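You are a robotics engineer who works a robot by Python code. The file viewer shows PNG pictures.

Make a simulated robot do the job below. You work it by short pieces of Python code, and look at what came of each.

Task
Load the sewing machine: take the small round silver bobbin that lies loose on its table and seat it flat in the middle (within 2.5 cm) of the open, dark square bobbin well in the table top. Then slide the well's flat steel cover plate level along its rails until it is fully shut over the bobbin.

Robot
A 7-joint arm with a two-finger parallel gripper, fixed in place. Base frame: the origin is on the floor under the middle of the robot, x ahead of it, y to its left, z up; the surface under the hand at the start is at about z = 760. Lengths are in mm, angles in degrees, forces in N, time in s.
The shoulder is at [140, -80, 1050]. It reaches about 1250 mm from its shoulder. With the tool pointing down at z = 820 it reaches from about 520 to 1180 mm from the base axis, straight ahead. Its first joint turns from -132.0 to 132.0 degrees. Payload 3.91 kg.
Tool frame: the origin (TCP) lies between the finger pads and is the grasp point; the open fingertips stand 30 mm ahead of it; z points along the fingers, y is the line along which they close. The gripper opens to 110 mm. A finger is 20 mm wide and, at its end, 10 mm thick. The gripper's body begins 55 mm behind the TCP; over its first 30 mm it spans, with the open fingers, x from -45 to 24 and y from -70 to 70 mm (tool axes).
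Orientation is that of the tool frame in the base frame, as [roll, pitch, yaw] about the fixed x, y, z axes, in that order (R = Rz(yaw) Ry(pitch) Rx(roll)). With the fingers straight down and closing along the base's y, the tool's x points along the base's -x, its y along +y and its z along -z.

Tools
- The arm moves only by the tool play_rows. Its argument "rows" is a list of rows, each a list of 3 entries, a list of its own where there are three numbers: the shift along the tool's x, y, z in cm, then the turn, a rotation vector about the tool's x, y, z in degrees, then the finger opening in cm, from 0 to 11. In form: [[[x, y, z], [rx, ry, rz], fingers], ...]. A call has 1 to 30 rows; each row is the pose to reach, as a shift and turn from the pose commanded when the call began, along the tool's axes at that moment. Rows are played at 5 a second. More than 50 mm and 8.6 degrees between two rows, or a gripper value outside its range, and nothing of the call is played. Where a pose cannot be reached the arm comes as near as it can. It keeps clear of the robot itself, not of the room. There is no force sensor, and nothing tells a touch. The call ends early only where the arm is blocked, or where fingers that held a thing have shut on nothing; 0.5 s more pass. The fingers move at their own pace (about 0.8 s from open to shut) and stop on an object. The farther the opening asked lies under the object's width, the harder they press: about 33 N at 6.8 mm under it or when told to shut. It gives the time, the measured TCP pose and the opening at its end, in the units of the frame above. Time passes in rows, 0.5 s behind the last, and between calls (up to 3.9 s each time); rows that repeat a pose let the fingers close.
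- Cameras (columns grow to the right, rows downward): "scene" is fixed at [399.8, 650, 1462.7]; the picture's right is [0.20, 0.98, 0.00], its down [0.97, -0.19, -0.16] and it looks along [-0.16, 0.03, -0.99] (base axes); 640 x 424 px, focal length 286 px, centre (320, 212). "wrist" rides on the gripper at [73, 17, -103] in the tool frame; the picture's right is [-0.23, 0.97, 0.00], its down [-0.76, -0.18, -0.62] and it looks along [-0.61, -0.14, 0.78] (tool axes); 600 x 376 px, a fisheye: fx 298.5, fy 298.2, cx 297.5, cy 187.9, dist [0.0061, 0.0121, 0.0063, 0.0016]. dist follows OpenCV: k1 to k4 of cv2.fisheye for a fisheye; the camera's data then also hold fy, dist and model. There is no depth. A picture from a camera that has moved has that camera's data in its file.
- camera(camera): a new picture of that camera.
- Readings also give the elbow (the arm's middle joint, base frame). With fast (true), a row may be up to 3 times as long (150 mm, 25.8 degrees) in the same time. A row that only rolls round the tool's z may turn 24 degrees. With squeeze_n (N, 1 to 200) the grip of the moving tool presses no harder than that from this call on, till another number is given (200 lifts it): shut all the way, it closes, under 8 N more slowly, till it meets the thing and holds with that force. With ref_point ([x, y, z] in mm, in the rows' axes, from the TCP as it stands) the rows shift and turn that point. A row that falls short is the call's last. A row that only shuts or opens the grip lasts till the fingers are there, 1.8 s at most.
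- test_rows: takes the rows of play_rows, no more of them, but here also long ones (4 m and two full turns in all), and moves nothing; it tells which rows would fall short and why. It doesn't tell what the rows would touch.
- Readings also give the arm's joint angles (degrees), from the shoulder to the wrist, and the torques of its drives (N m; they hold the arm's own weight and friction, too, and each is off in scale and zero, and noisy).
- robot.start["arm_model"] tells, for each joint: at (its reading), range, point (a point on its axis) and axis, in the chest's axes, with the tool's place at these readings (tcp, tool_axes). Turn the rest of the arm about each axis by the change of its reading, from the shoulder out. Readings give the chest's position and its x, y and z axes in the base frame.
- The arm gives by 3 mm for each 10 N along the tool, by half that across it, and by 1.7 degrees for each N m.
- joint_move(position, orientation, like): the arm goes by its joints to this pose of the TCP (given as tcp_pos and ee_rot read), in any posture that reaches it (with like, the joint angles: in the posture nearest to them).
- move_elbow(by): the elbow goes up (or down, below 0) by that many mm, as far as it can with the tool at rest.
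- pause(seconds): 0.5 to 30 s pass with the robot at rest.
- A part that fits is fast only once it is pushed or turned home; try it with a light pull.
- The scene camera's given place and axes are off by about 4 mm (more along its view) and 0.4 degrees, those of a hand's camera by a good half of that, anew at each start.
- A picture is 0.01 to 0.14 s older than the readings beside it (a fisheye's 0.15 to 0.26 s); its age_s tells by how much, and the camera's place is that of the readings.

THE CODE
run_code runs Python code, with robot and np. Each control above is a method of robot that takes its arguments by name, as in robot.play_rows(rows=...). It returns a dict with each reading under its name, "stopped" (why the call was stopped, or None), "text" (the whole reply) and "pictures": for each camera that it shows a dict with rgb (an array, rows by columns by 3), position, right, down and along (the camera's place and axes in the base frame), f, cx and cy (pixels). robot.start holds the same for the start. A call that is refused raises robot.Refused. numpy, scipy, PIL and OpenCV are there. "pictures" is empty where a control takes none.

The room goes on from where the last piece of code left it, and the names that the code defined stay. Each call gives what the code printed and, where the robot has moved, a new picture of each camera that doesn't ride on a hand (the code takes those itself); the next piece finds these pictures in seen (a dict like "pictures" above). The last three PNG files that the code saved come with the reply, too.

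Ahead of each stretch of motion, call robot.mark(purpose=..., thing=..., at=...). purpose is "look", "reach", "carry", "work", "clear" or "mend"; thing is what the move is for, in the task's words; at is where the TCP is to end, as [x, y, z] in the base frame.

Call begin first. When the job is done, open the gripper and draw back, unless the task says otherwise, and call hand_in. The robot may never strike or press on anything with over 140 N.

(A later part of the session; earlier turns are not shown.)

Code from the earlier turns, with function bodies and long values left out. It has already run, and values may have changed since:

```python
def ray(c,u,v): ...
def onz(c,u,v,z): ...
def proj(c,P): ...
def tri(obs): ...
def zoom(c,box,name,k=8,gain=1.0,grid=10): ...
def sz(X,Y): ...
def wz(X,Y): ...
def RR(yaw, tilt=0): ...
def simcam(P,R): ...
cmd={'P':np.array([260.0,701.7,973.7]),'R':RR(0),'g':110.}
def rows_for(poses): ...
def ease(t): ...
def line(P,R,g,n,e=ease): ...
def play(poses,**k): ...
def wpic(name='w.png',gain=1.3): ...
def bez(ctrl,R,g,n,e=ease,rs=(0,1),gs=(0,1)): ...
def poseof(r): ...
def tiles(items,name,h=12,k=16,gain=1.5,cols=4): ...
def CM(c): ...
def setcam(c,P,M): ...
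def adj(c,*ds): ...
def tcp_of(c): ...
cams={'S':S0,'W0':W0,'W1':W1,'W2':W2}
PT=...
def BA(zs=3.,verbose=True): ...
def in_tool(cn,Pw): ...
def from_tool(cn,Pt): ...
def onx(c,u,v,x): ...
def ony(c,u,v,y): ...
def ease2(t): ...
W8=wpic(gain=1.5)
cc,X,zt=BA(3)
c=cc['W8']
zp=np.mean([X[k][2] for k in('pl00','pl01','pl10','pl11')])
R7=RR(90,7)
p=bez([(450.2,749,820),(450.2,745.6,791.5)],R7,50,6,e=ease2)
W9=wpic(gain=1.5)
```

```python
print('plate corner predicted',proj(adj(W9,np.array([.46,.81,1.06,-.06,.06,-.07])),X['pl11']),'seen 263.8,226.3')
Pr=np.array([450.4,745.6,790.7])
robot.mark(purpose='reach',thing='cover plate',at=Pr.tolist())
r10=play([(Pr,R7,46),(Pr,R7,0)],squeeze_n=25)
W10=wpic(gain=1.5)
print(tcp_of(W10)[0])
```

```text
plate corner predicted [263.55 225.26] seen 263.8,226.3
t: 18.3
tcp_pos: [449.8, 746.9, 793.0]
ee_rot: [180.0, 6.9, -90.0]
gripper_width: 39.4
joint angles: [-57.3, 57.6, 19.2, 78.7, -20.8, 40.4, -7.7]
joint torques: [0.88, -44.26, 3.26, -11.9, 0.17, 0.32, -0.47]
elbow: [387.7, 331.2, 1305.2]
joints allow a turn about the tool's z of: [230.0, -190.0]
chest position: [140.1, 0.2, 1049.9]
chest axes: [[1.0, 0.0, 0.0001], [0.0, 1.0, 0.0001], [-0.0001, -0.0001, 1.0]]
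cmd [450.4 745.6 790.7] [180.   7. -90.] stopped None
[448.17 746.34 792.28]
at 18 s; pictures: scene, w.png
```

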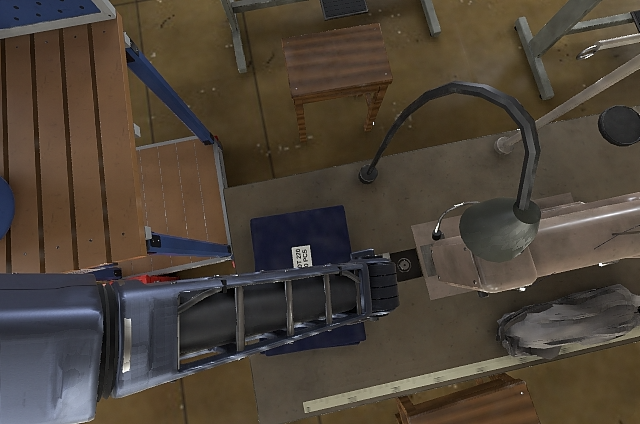

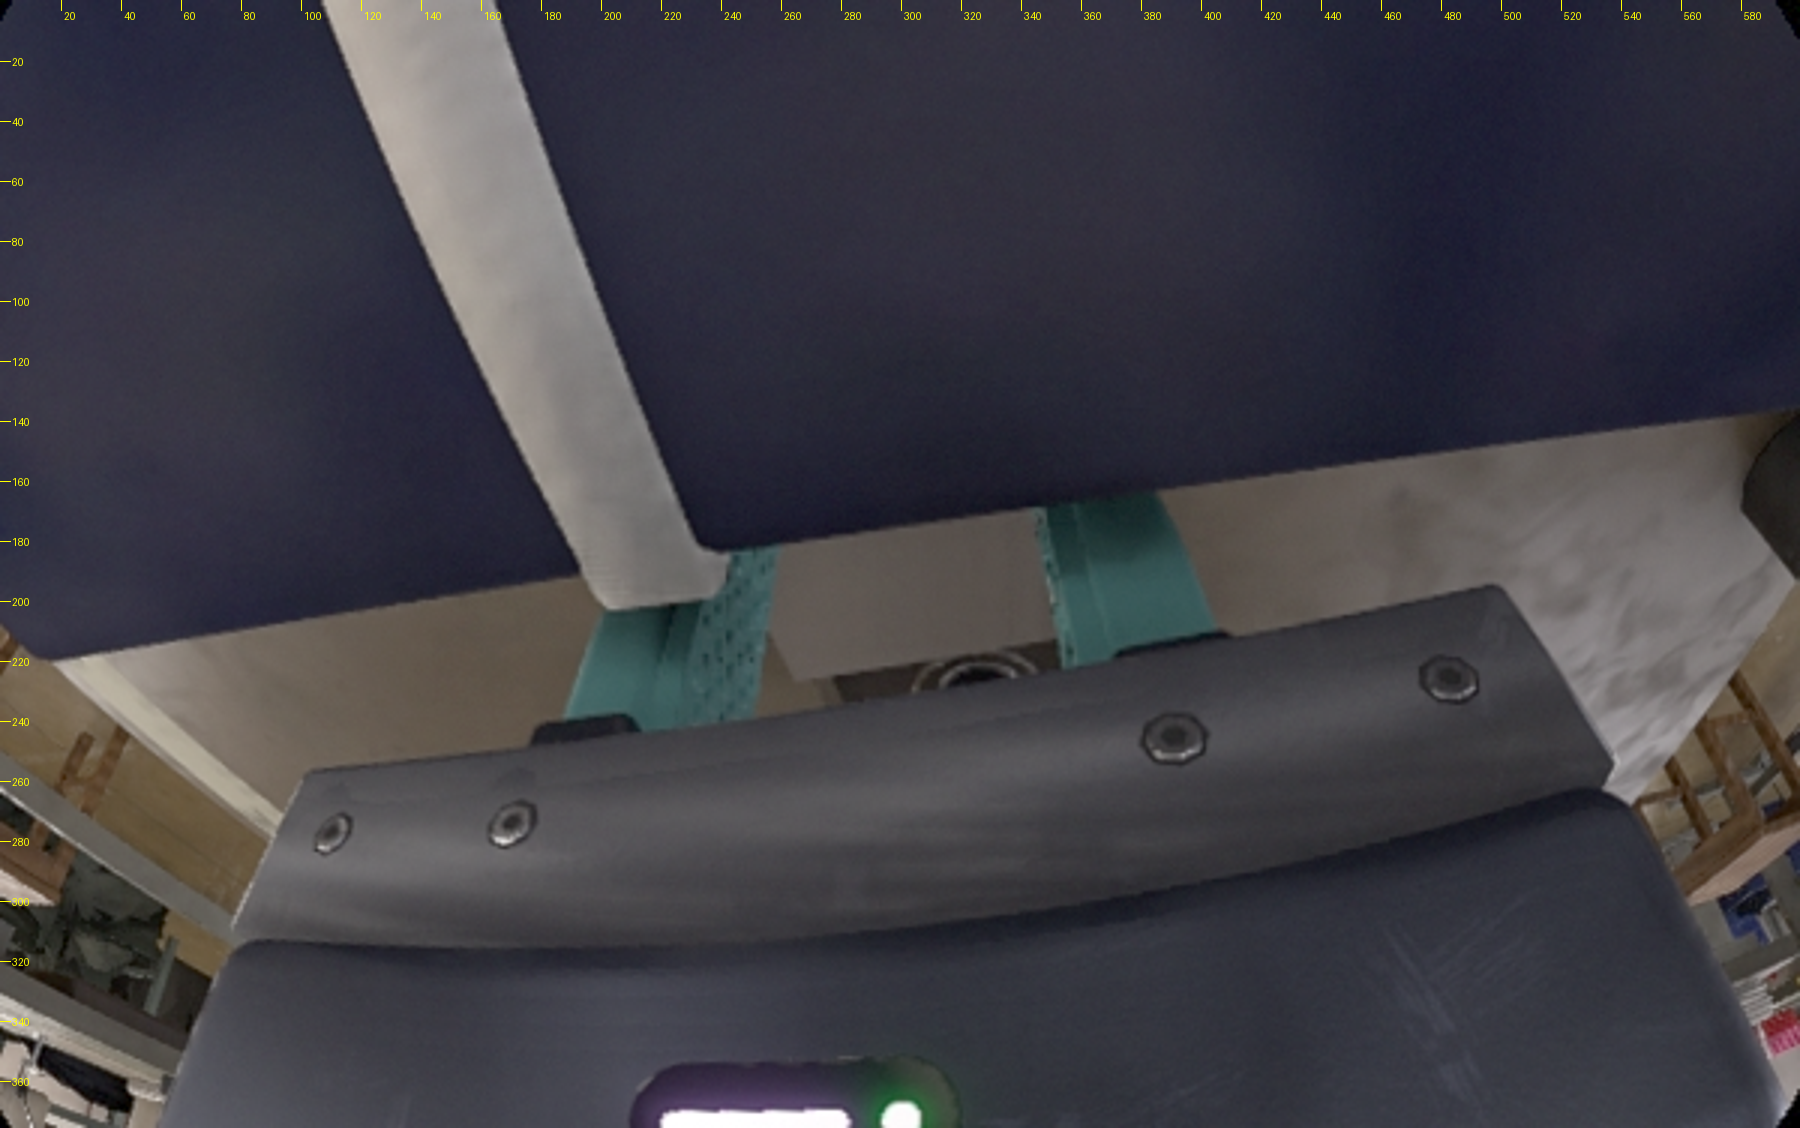

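```python
Pe=np.array([450.0,818.3,791.9])
robot.mark(purpose='work',thing='cover plate',at=Pe.tolist())
p=line(Pe,R7,0,11,e=lambda t:0.75*t*t*(3-2*t)+0.25*t)
p=[(np.array([450.0,q[0][1],791.9]),q[1],0) for q in p]
r11=play(p)
W11=wpic(gain=1.5)
print(tcp_of(W11)[0])
zoom(W11,(190,70,410,240),'c.png',k=7,gain=1.6)
```

```text
t: 20.8
tcp_pos: [450.0, 815.8, 791.3]
ee_rot: [-180.0, 6.6, -90.0]
gripper_width: 39.2
joint angles: [-60.6, 64.0, 19.5, 64.4, -20.3, 48.4, -8.5]
joint torques: [-5.13, -54.41, 11.46, -15.37, 1.32, -1.82, -0.66]
elbow: [374.4, 367.4, 1250.0]
joints allow a turn about the tool's z of: [210.0, -180.0]
chest position: [140.2, 0.1, 1049.9]
chest axes: [[1.0, 0.0, 0.0], [0.0, 1.0, 0.0002], [0.0, -0.0002, 1.0]]
cmd [450.  818.3 791.9] [-180.    7.  -90.] stopped None
[448.82 815.89 792.13]
at 21 s; pictures: scene, w.png, c.png
```

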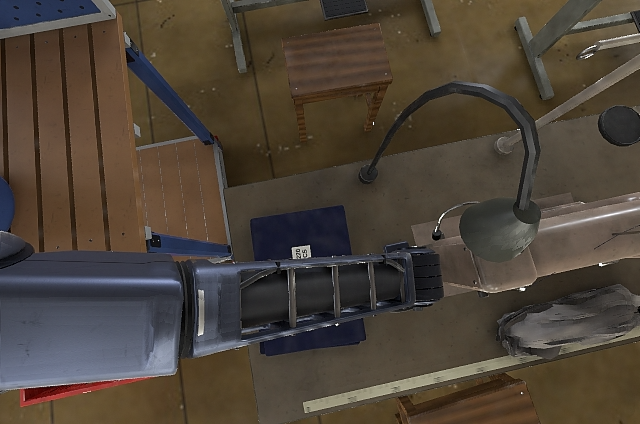

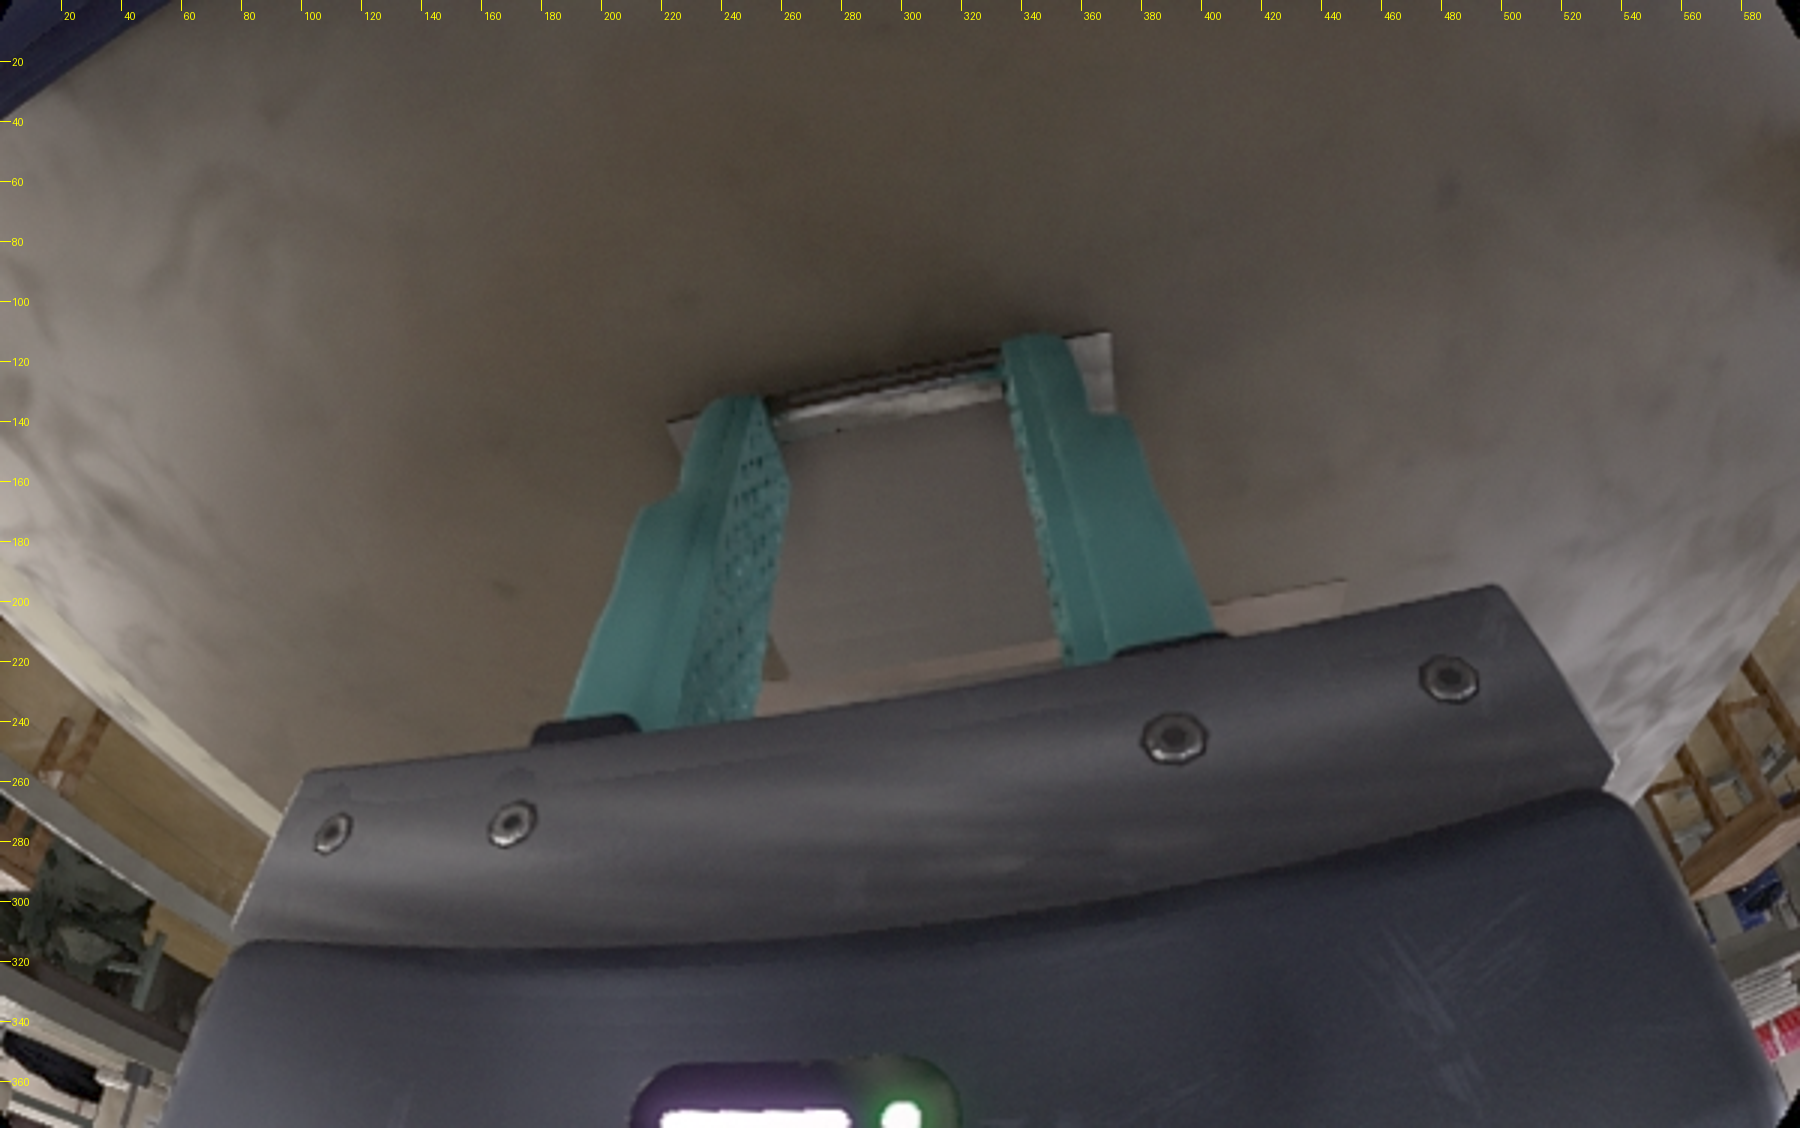

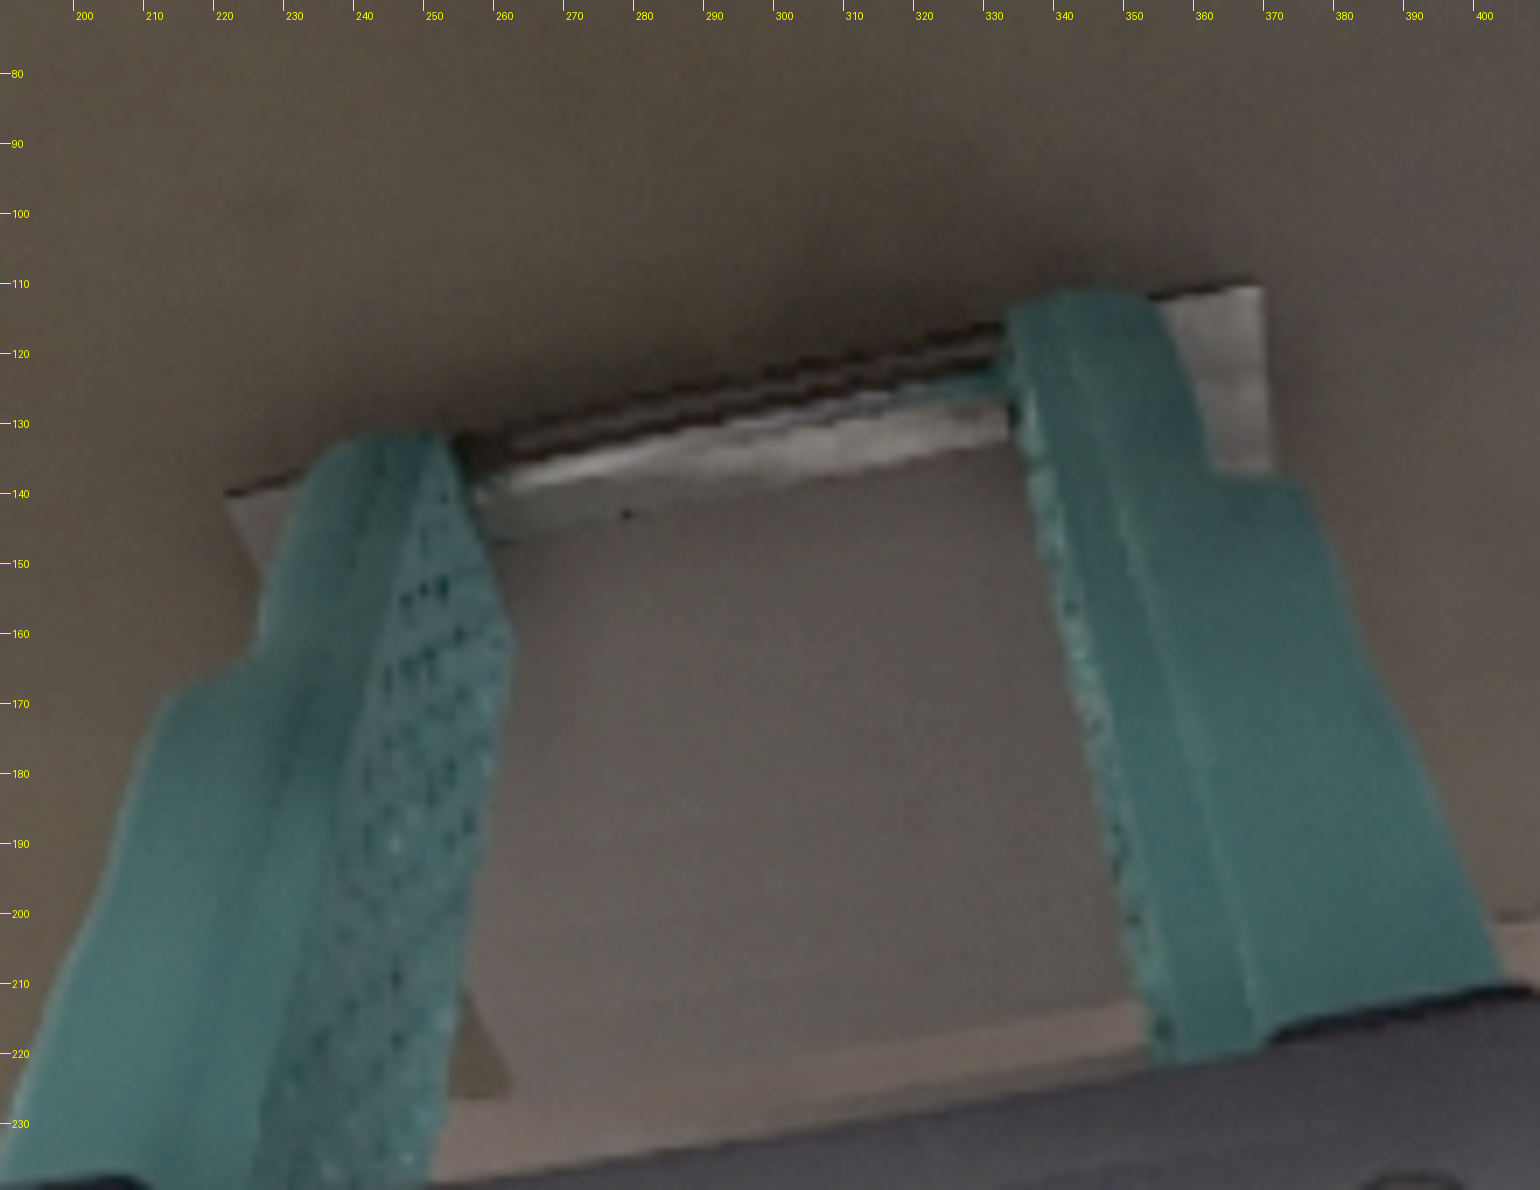

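```python
cams['W11']=W11
PT['bed'][2]['W11']=(448.5,192.5)
PT['q00']=(1.7,.5,{'W11':(370,110.4)});PT['q10']=(1.7,.5,{'W11':(221.5,140.3)})
tiles([(W11,448.5,192.5),(W11,263.8,226.3),(W11,345,214),(W11,405,201)],'a.png',gain=1.8)
cc,X,zt=BA(3,verbose=False)
c=cc['W11'];print('rear corners',X['q00'],X['q10'],'were',X['pl00'],X['pl10'])
print('front edge',onz(c,345,213.2,zt+1.7),onz(c,300,220.3,zt+1.7),'bed edge',onz(c,258,226.8,zt+.4),onz(c,406,201.3,zt+.4),X['bed'],'well far edge',X['well01'][1])
```

```text
cost 37.8 128 he [ 0.46  0.79  1.06 -0.06  0.06 -0.07] sc [-0.64 -1.07  2.64  0.31  0.15  0.3 ] zt 758.8 +- 0.93 fg [-0.22  0.71 -0.1 ]
rear corners [409.9  812.34 760.5 ] [487.06 811.72 760.5 ] were [409.77 741.25 760.29] [487.1  741.25 760.64]
front edge [431.47 886.93 760.5 ] [461.88 886.32 760.5 ] bed edge [492.11 887.66 759.2 ] [389.34 887.82 759.2 ] [358.1  887.38 759.19] well far edge 884.4715352552585
at 21 s; pictures: a.png
```

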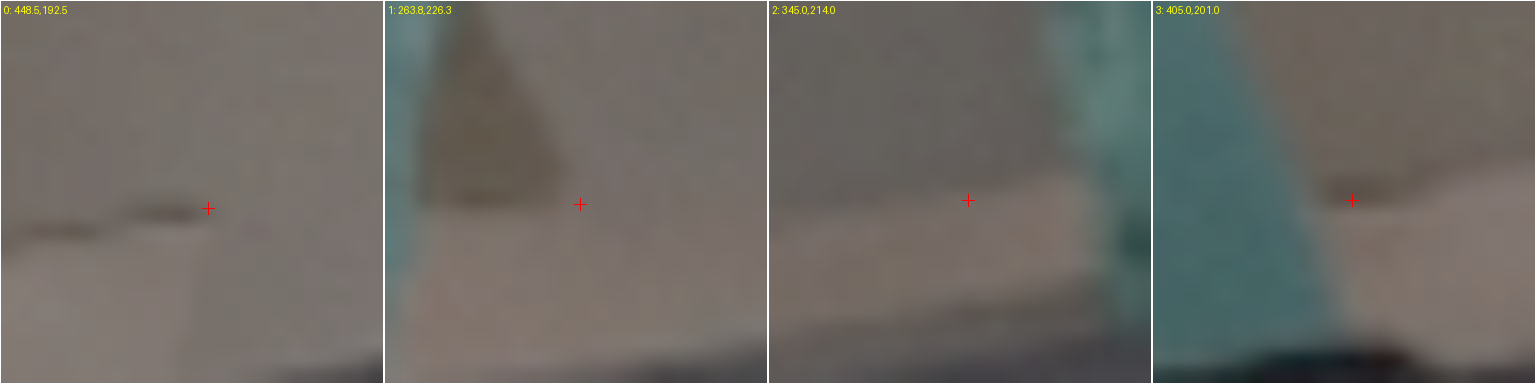

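```python
robot.mark(purpose='clear',thing='cover plate',at=[455,750,915])
Pq=np.array([450.0,816.8,792.3])
old=dict(cmd);cmd.update(P=Pq,g=52)
up=bez([(450,808,870),(455,750,915)],R7,80,7,gs=(0.1,1))
cmd.update(old)
r12=play([(Pq,R7,0),(Pq,R7,52)]+up)
W12=wpic(gain=1.5)
zoom(W12,(230,70,400,200),'c.png',k=8,gain=1.6)
Sx=robot.camera(camera='scene')['pictures']['scene']
zoom(Sx,(230,180,560,400),'b.png',k=5,gain=1.3,grid=20)
```

```text
t: 23.6
tcp_pos: [456.1, 750.3, 914.0]
ee_rot: [-179.9, 6.9, -90.0]
gripper_width: 79.5
joint angles: [-55.3, 50.6, 22.4, 77.3, -19.7, 49.4, -8.6]
joint torques: [-1.77, -49.06, 7.09, -14.04, 0.59, 0.64, -0.41]
elbow: [376.6, 295.0, 1361.7]
joints allow a turn about the tool's z of: [220.0, -190.0]
chest position: [140.3, 0.3, 1049.9]
chest axes: [[1.0, 0.0, -0.0001], [0.0, 1.0, 0.0], [0.0001, 0.0, 1.0]]
cmd [455. 750. 915.] [180.   7. -90.] stopped None
at 24 s; pictures: scene, w.png, c.png, b.png
```

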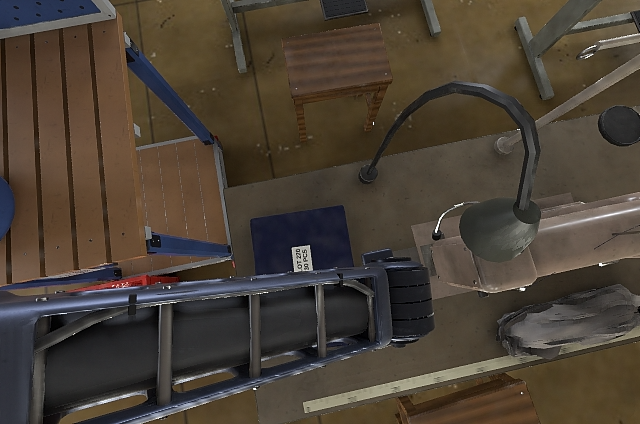

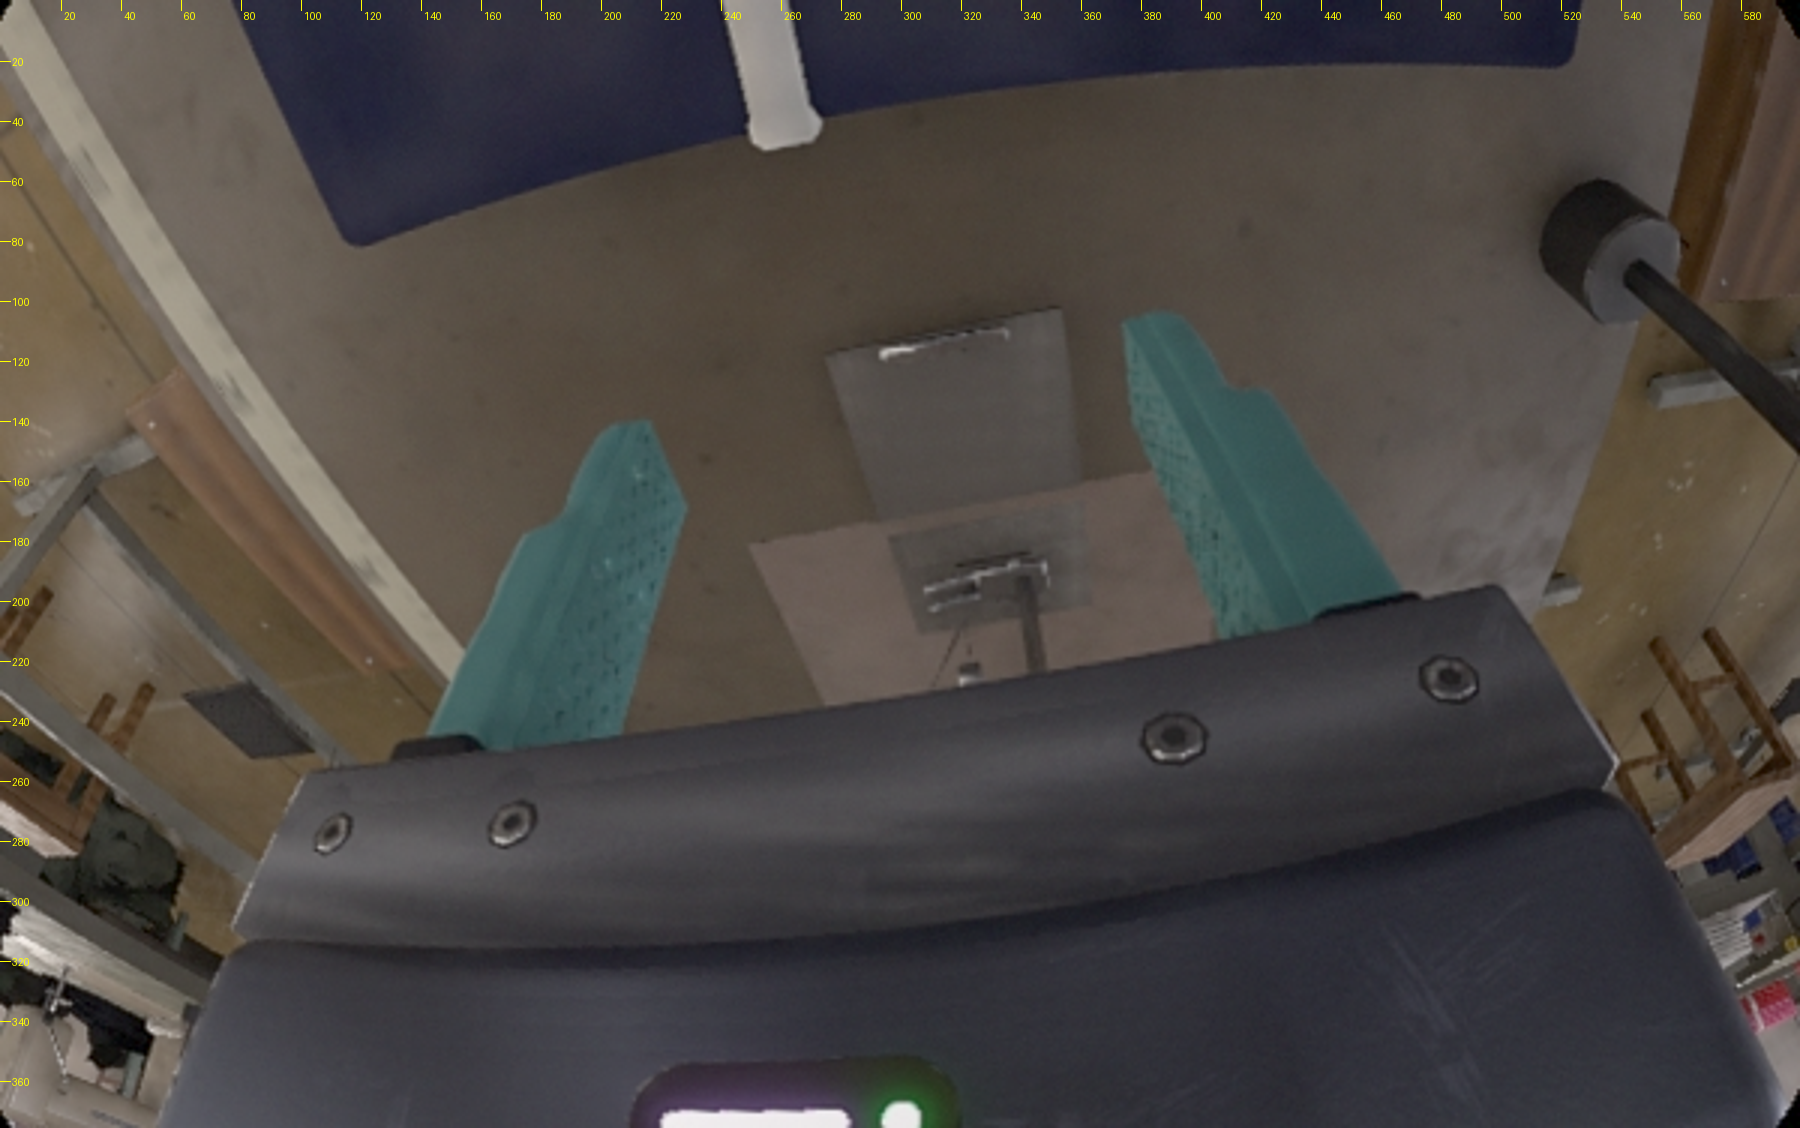

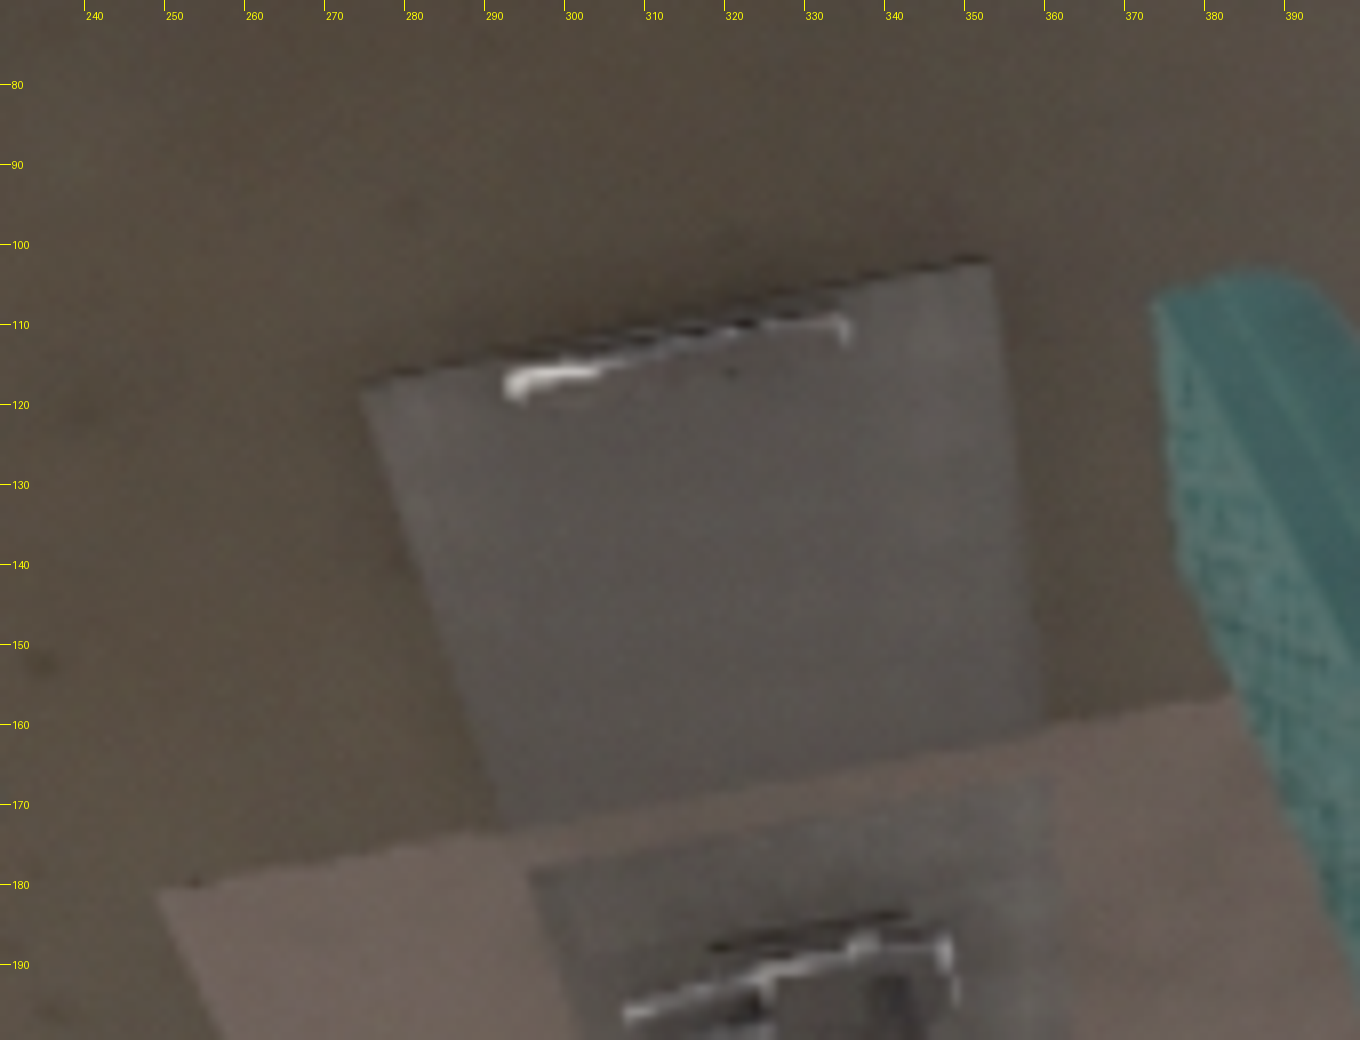

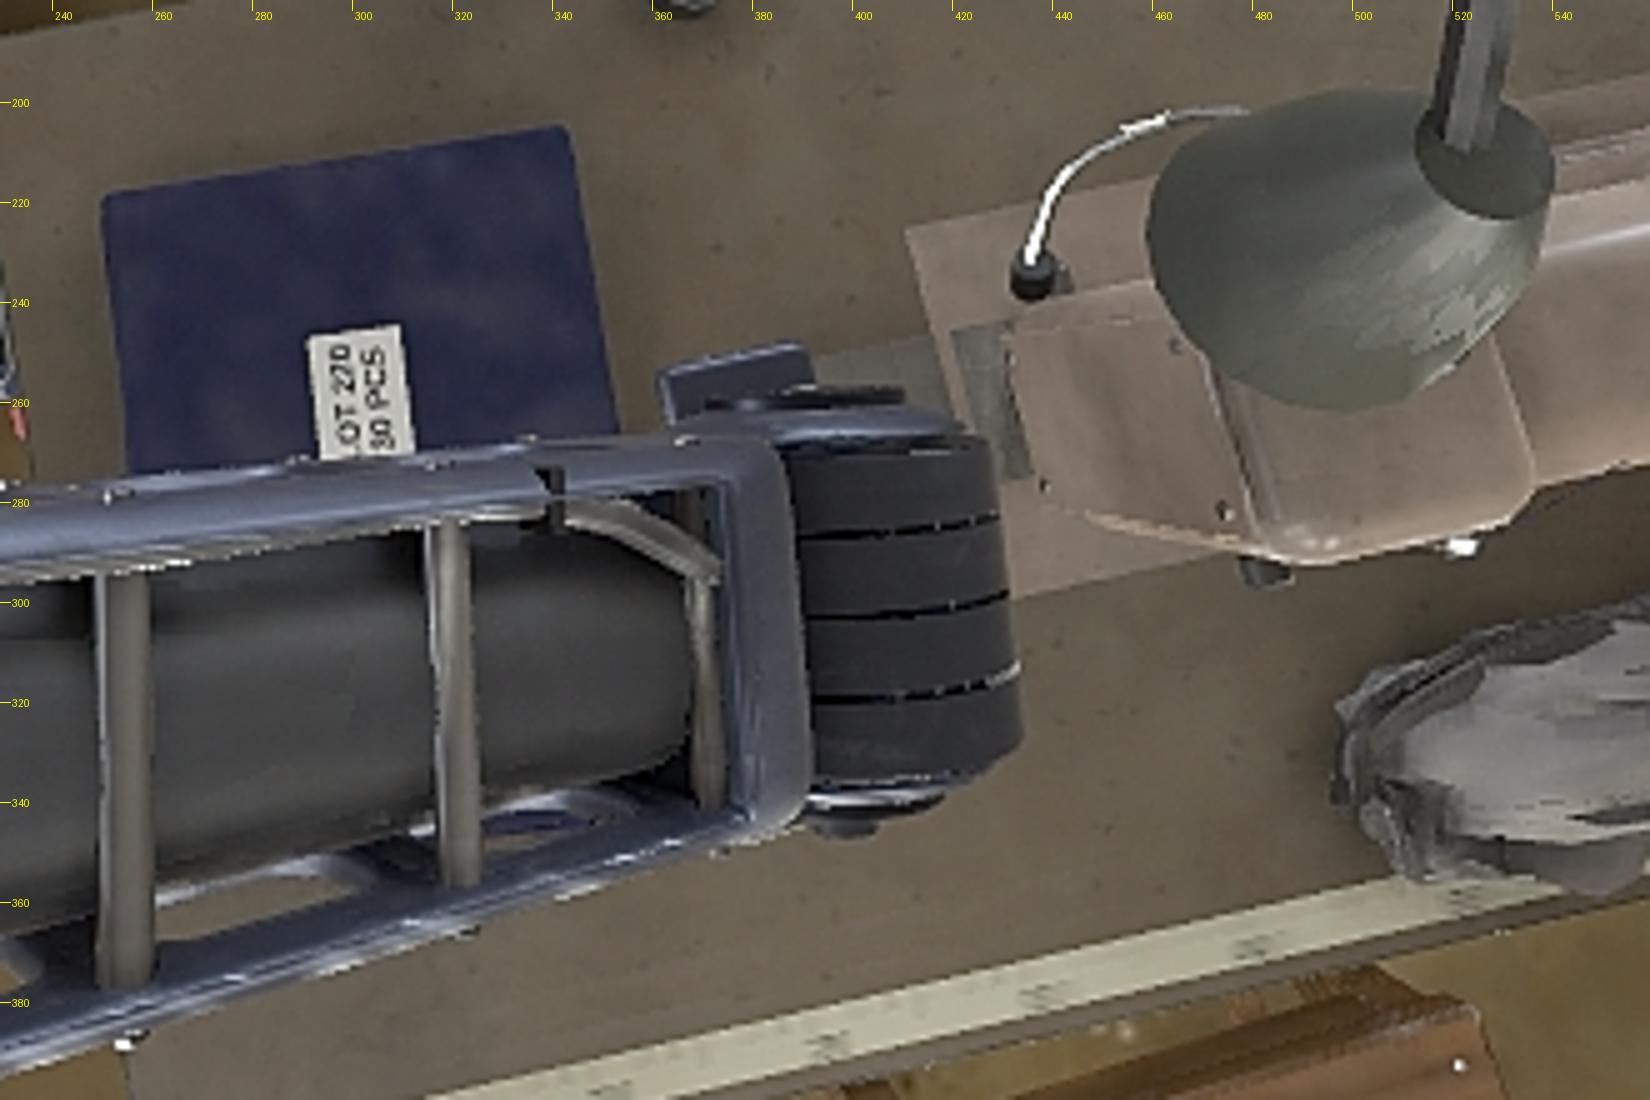

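Request:
hand_in()

```text
Handed in.
```

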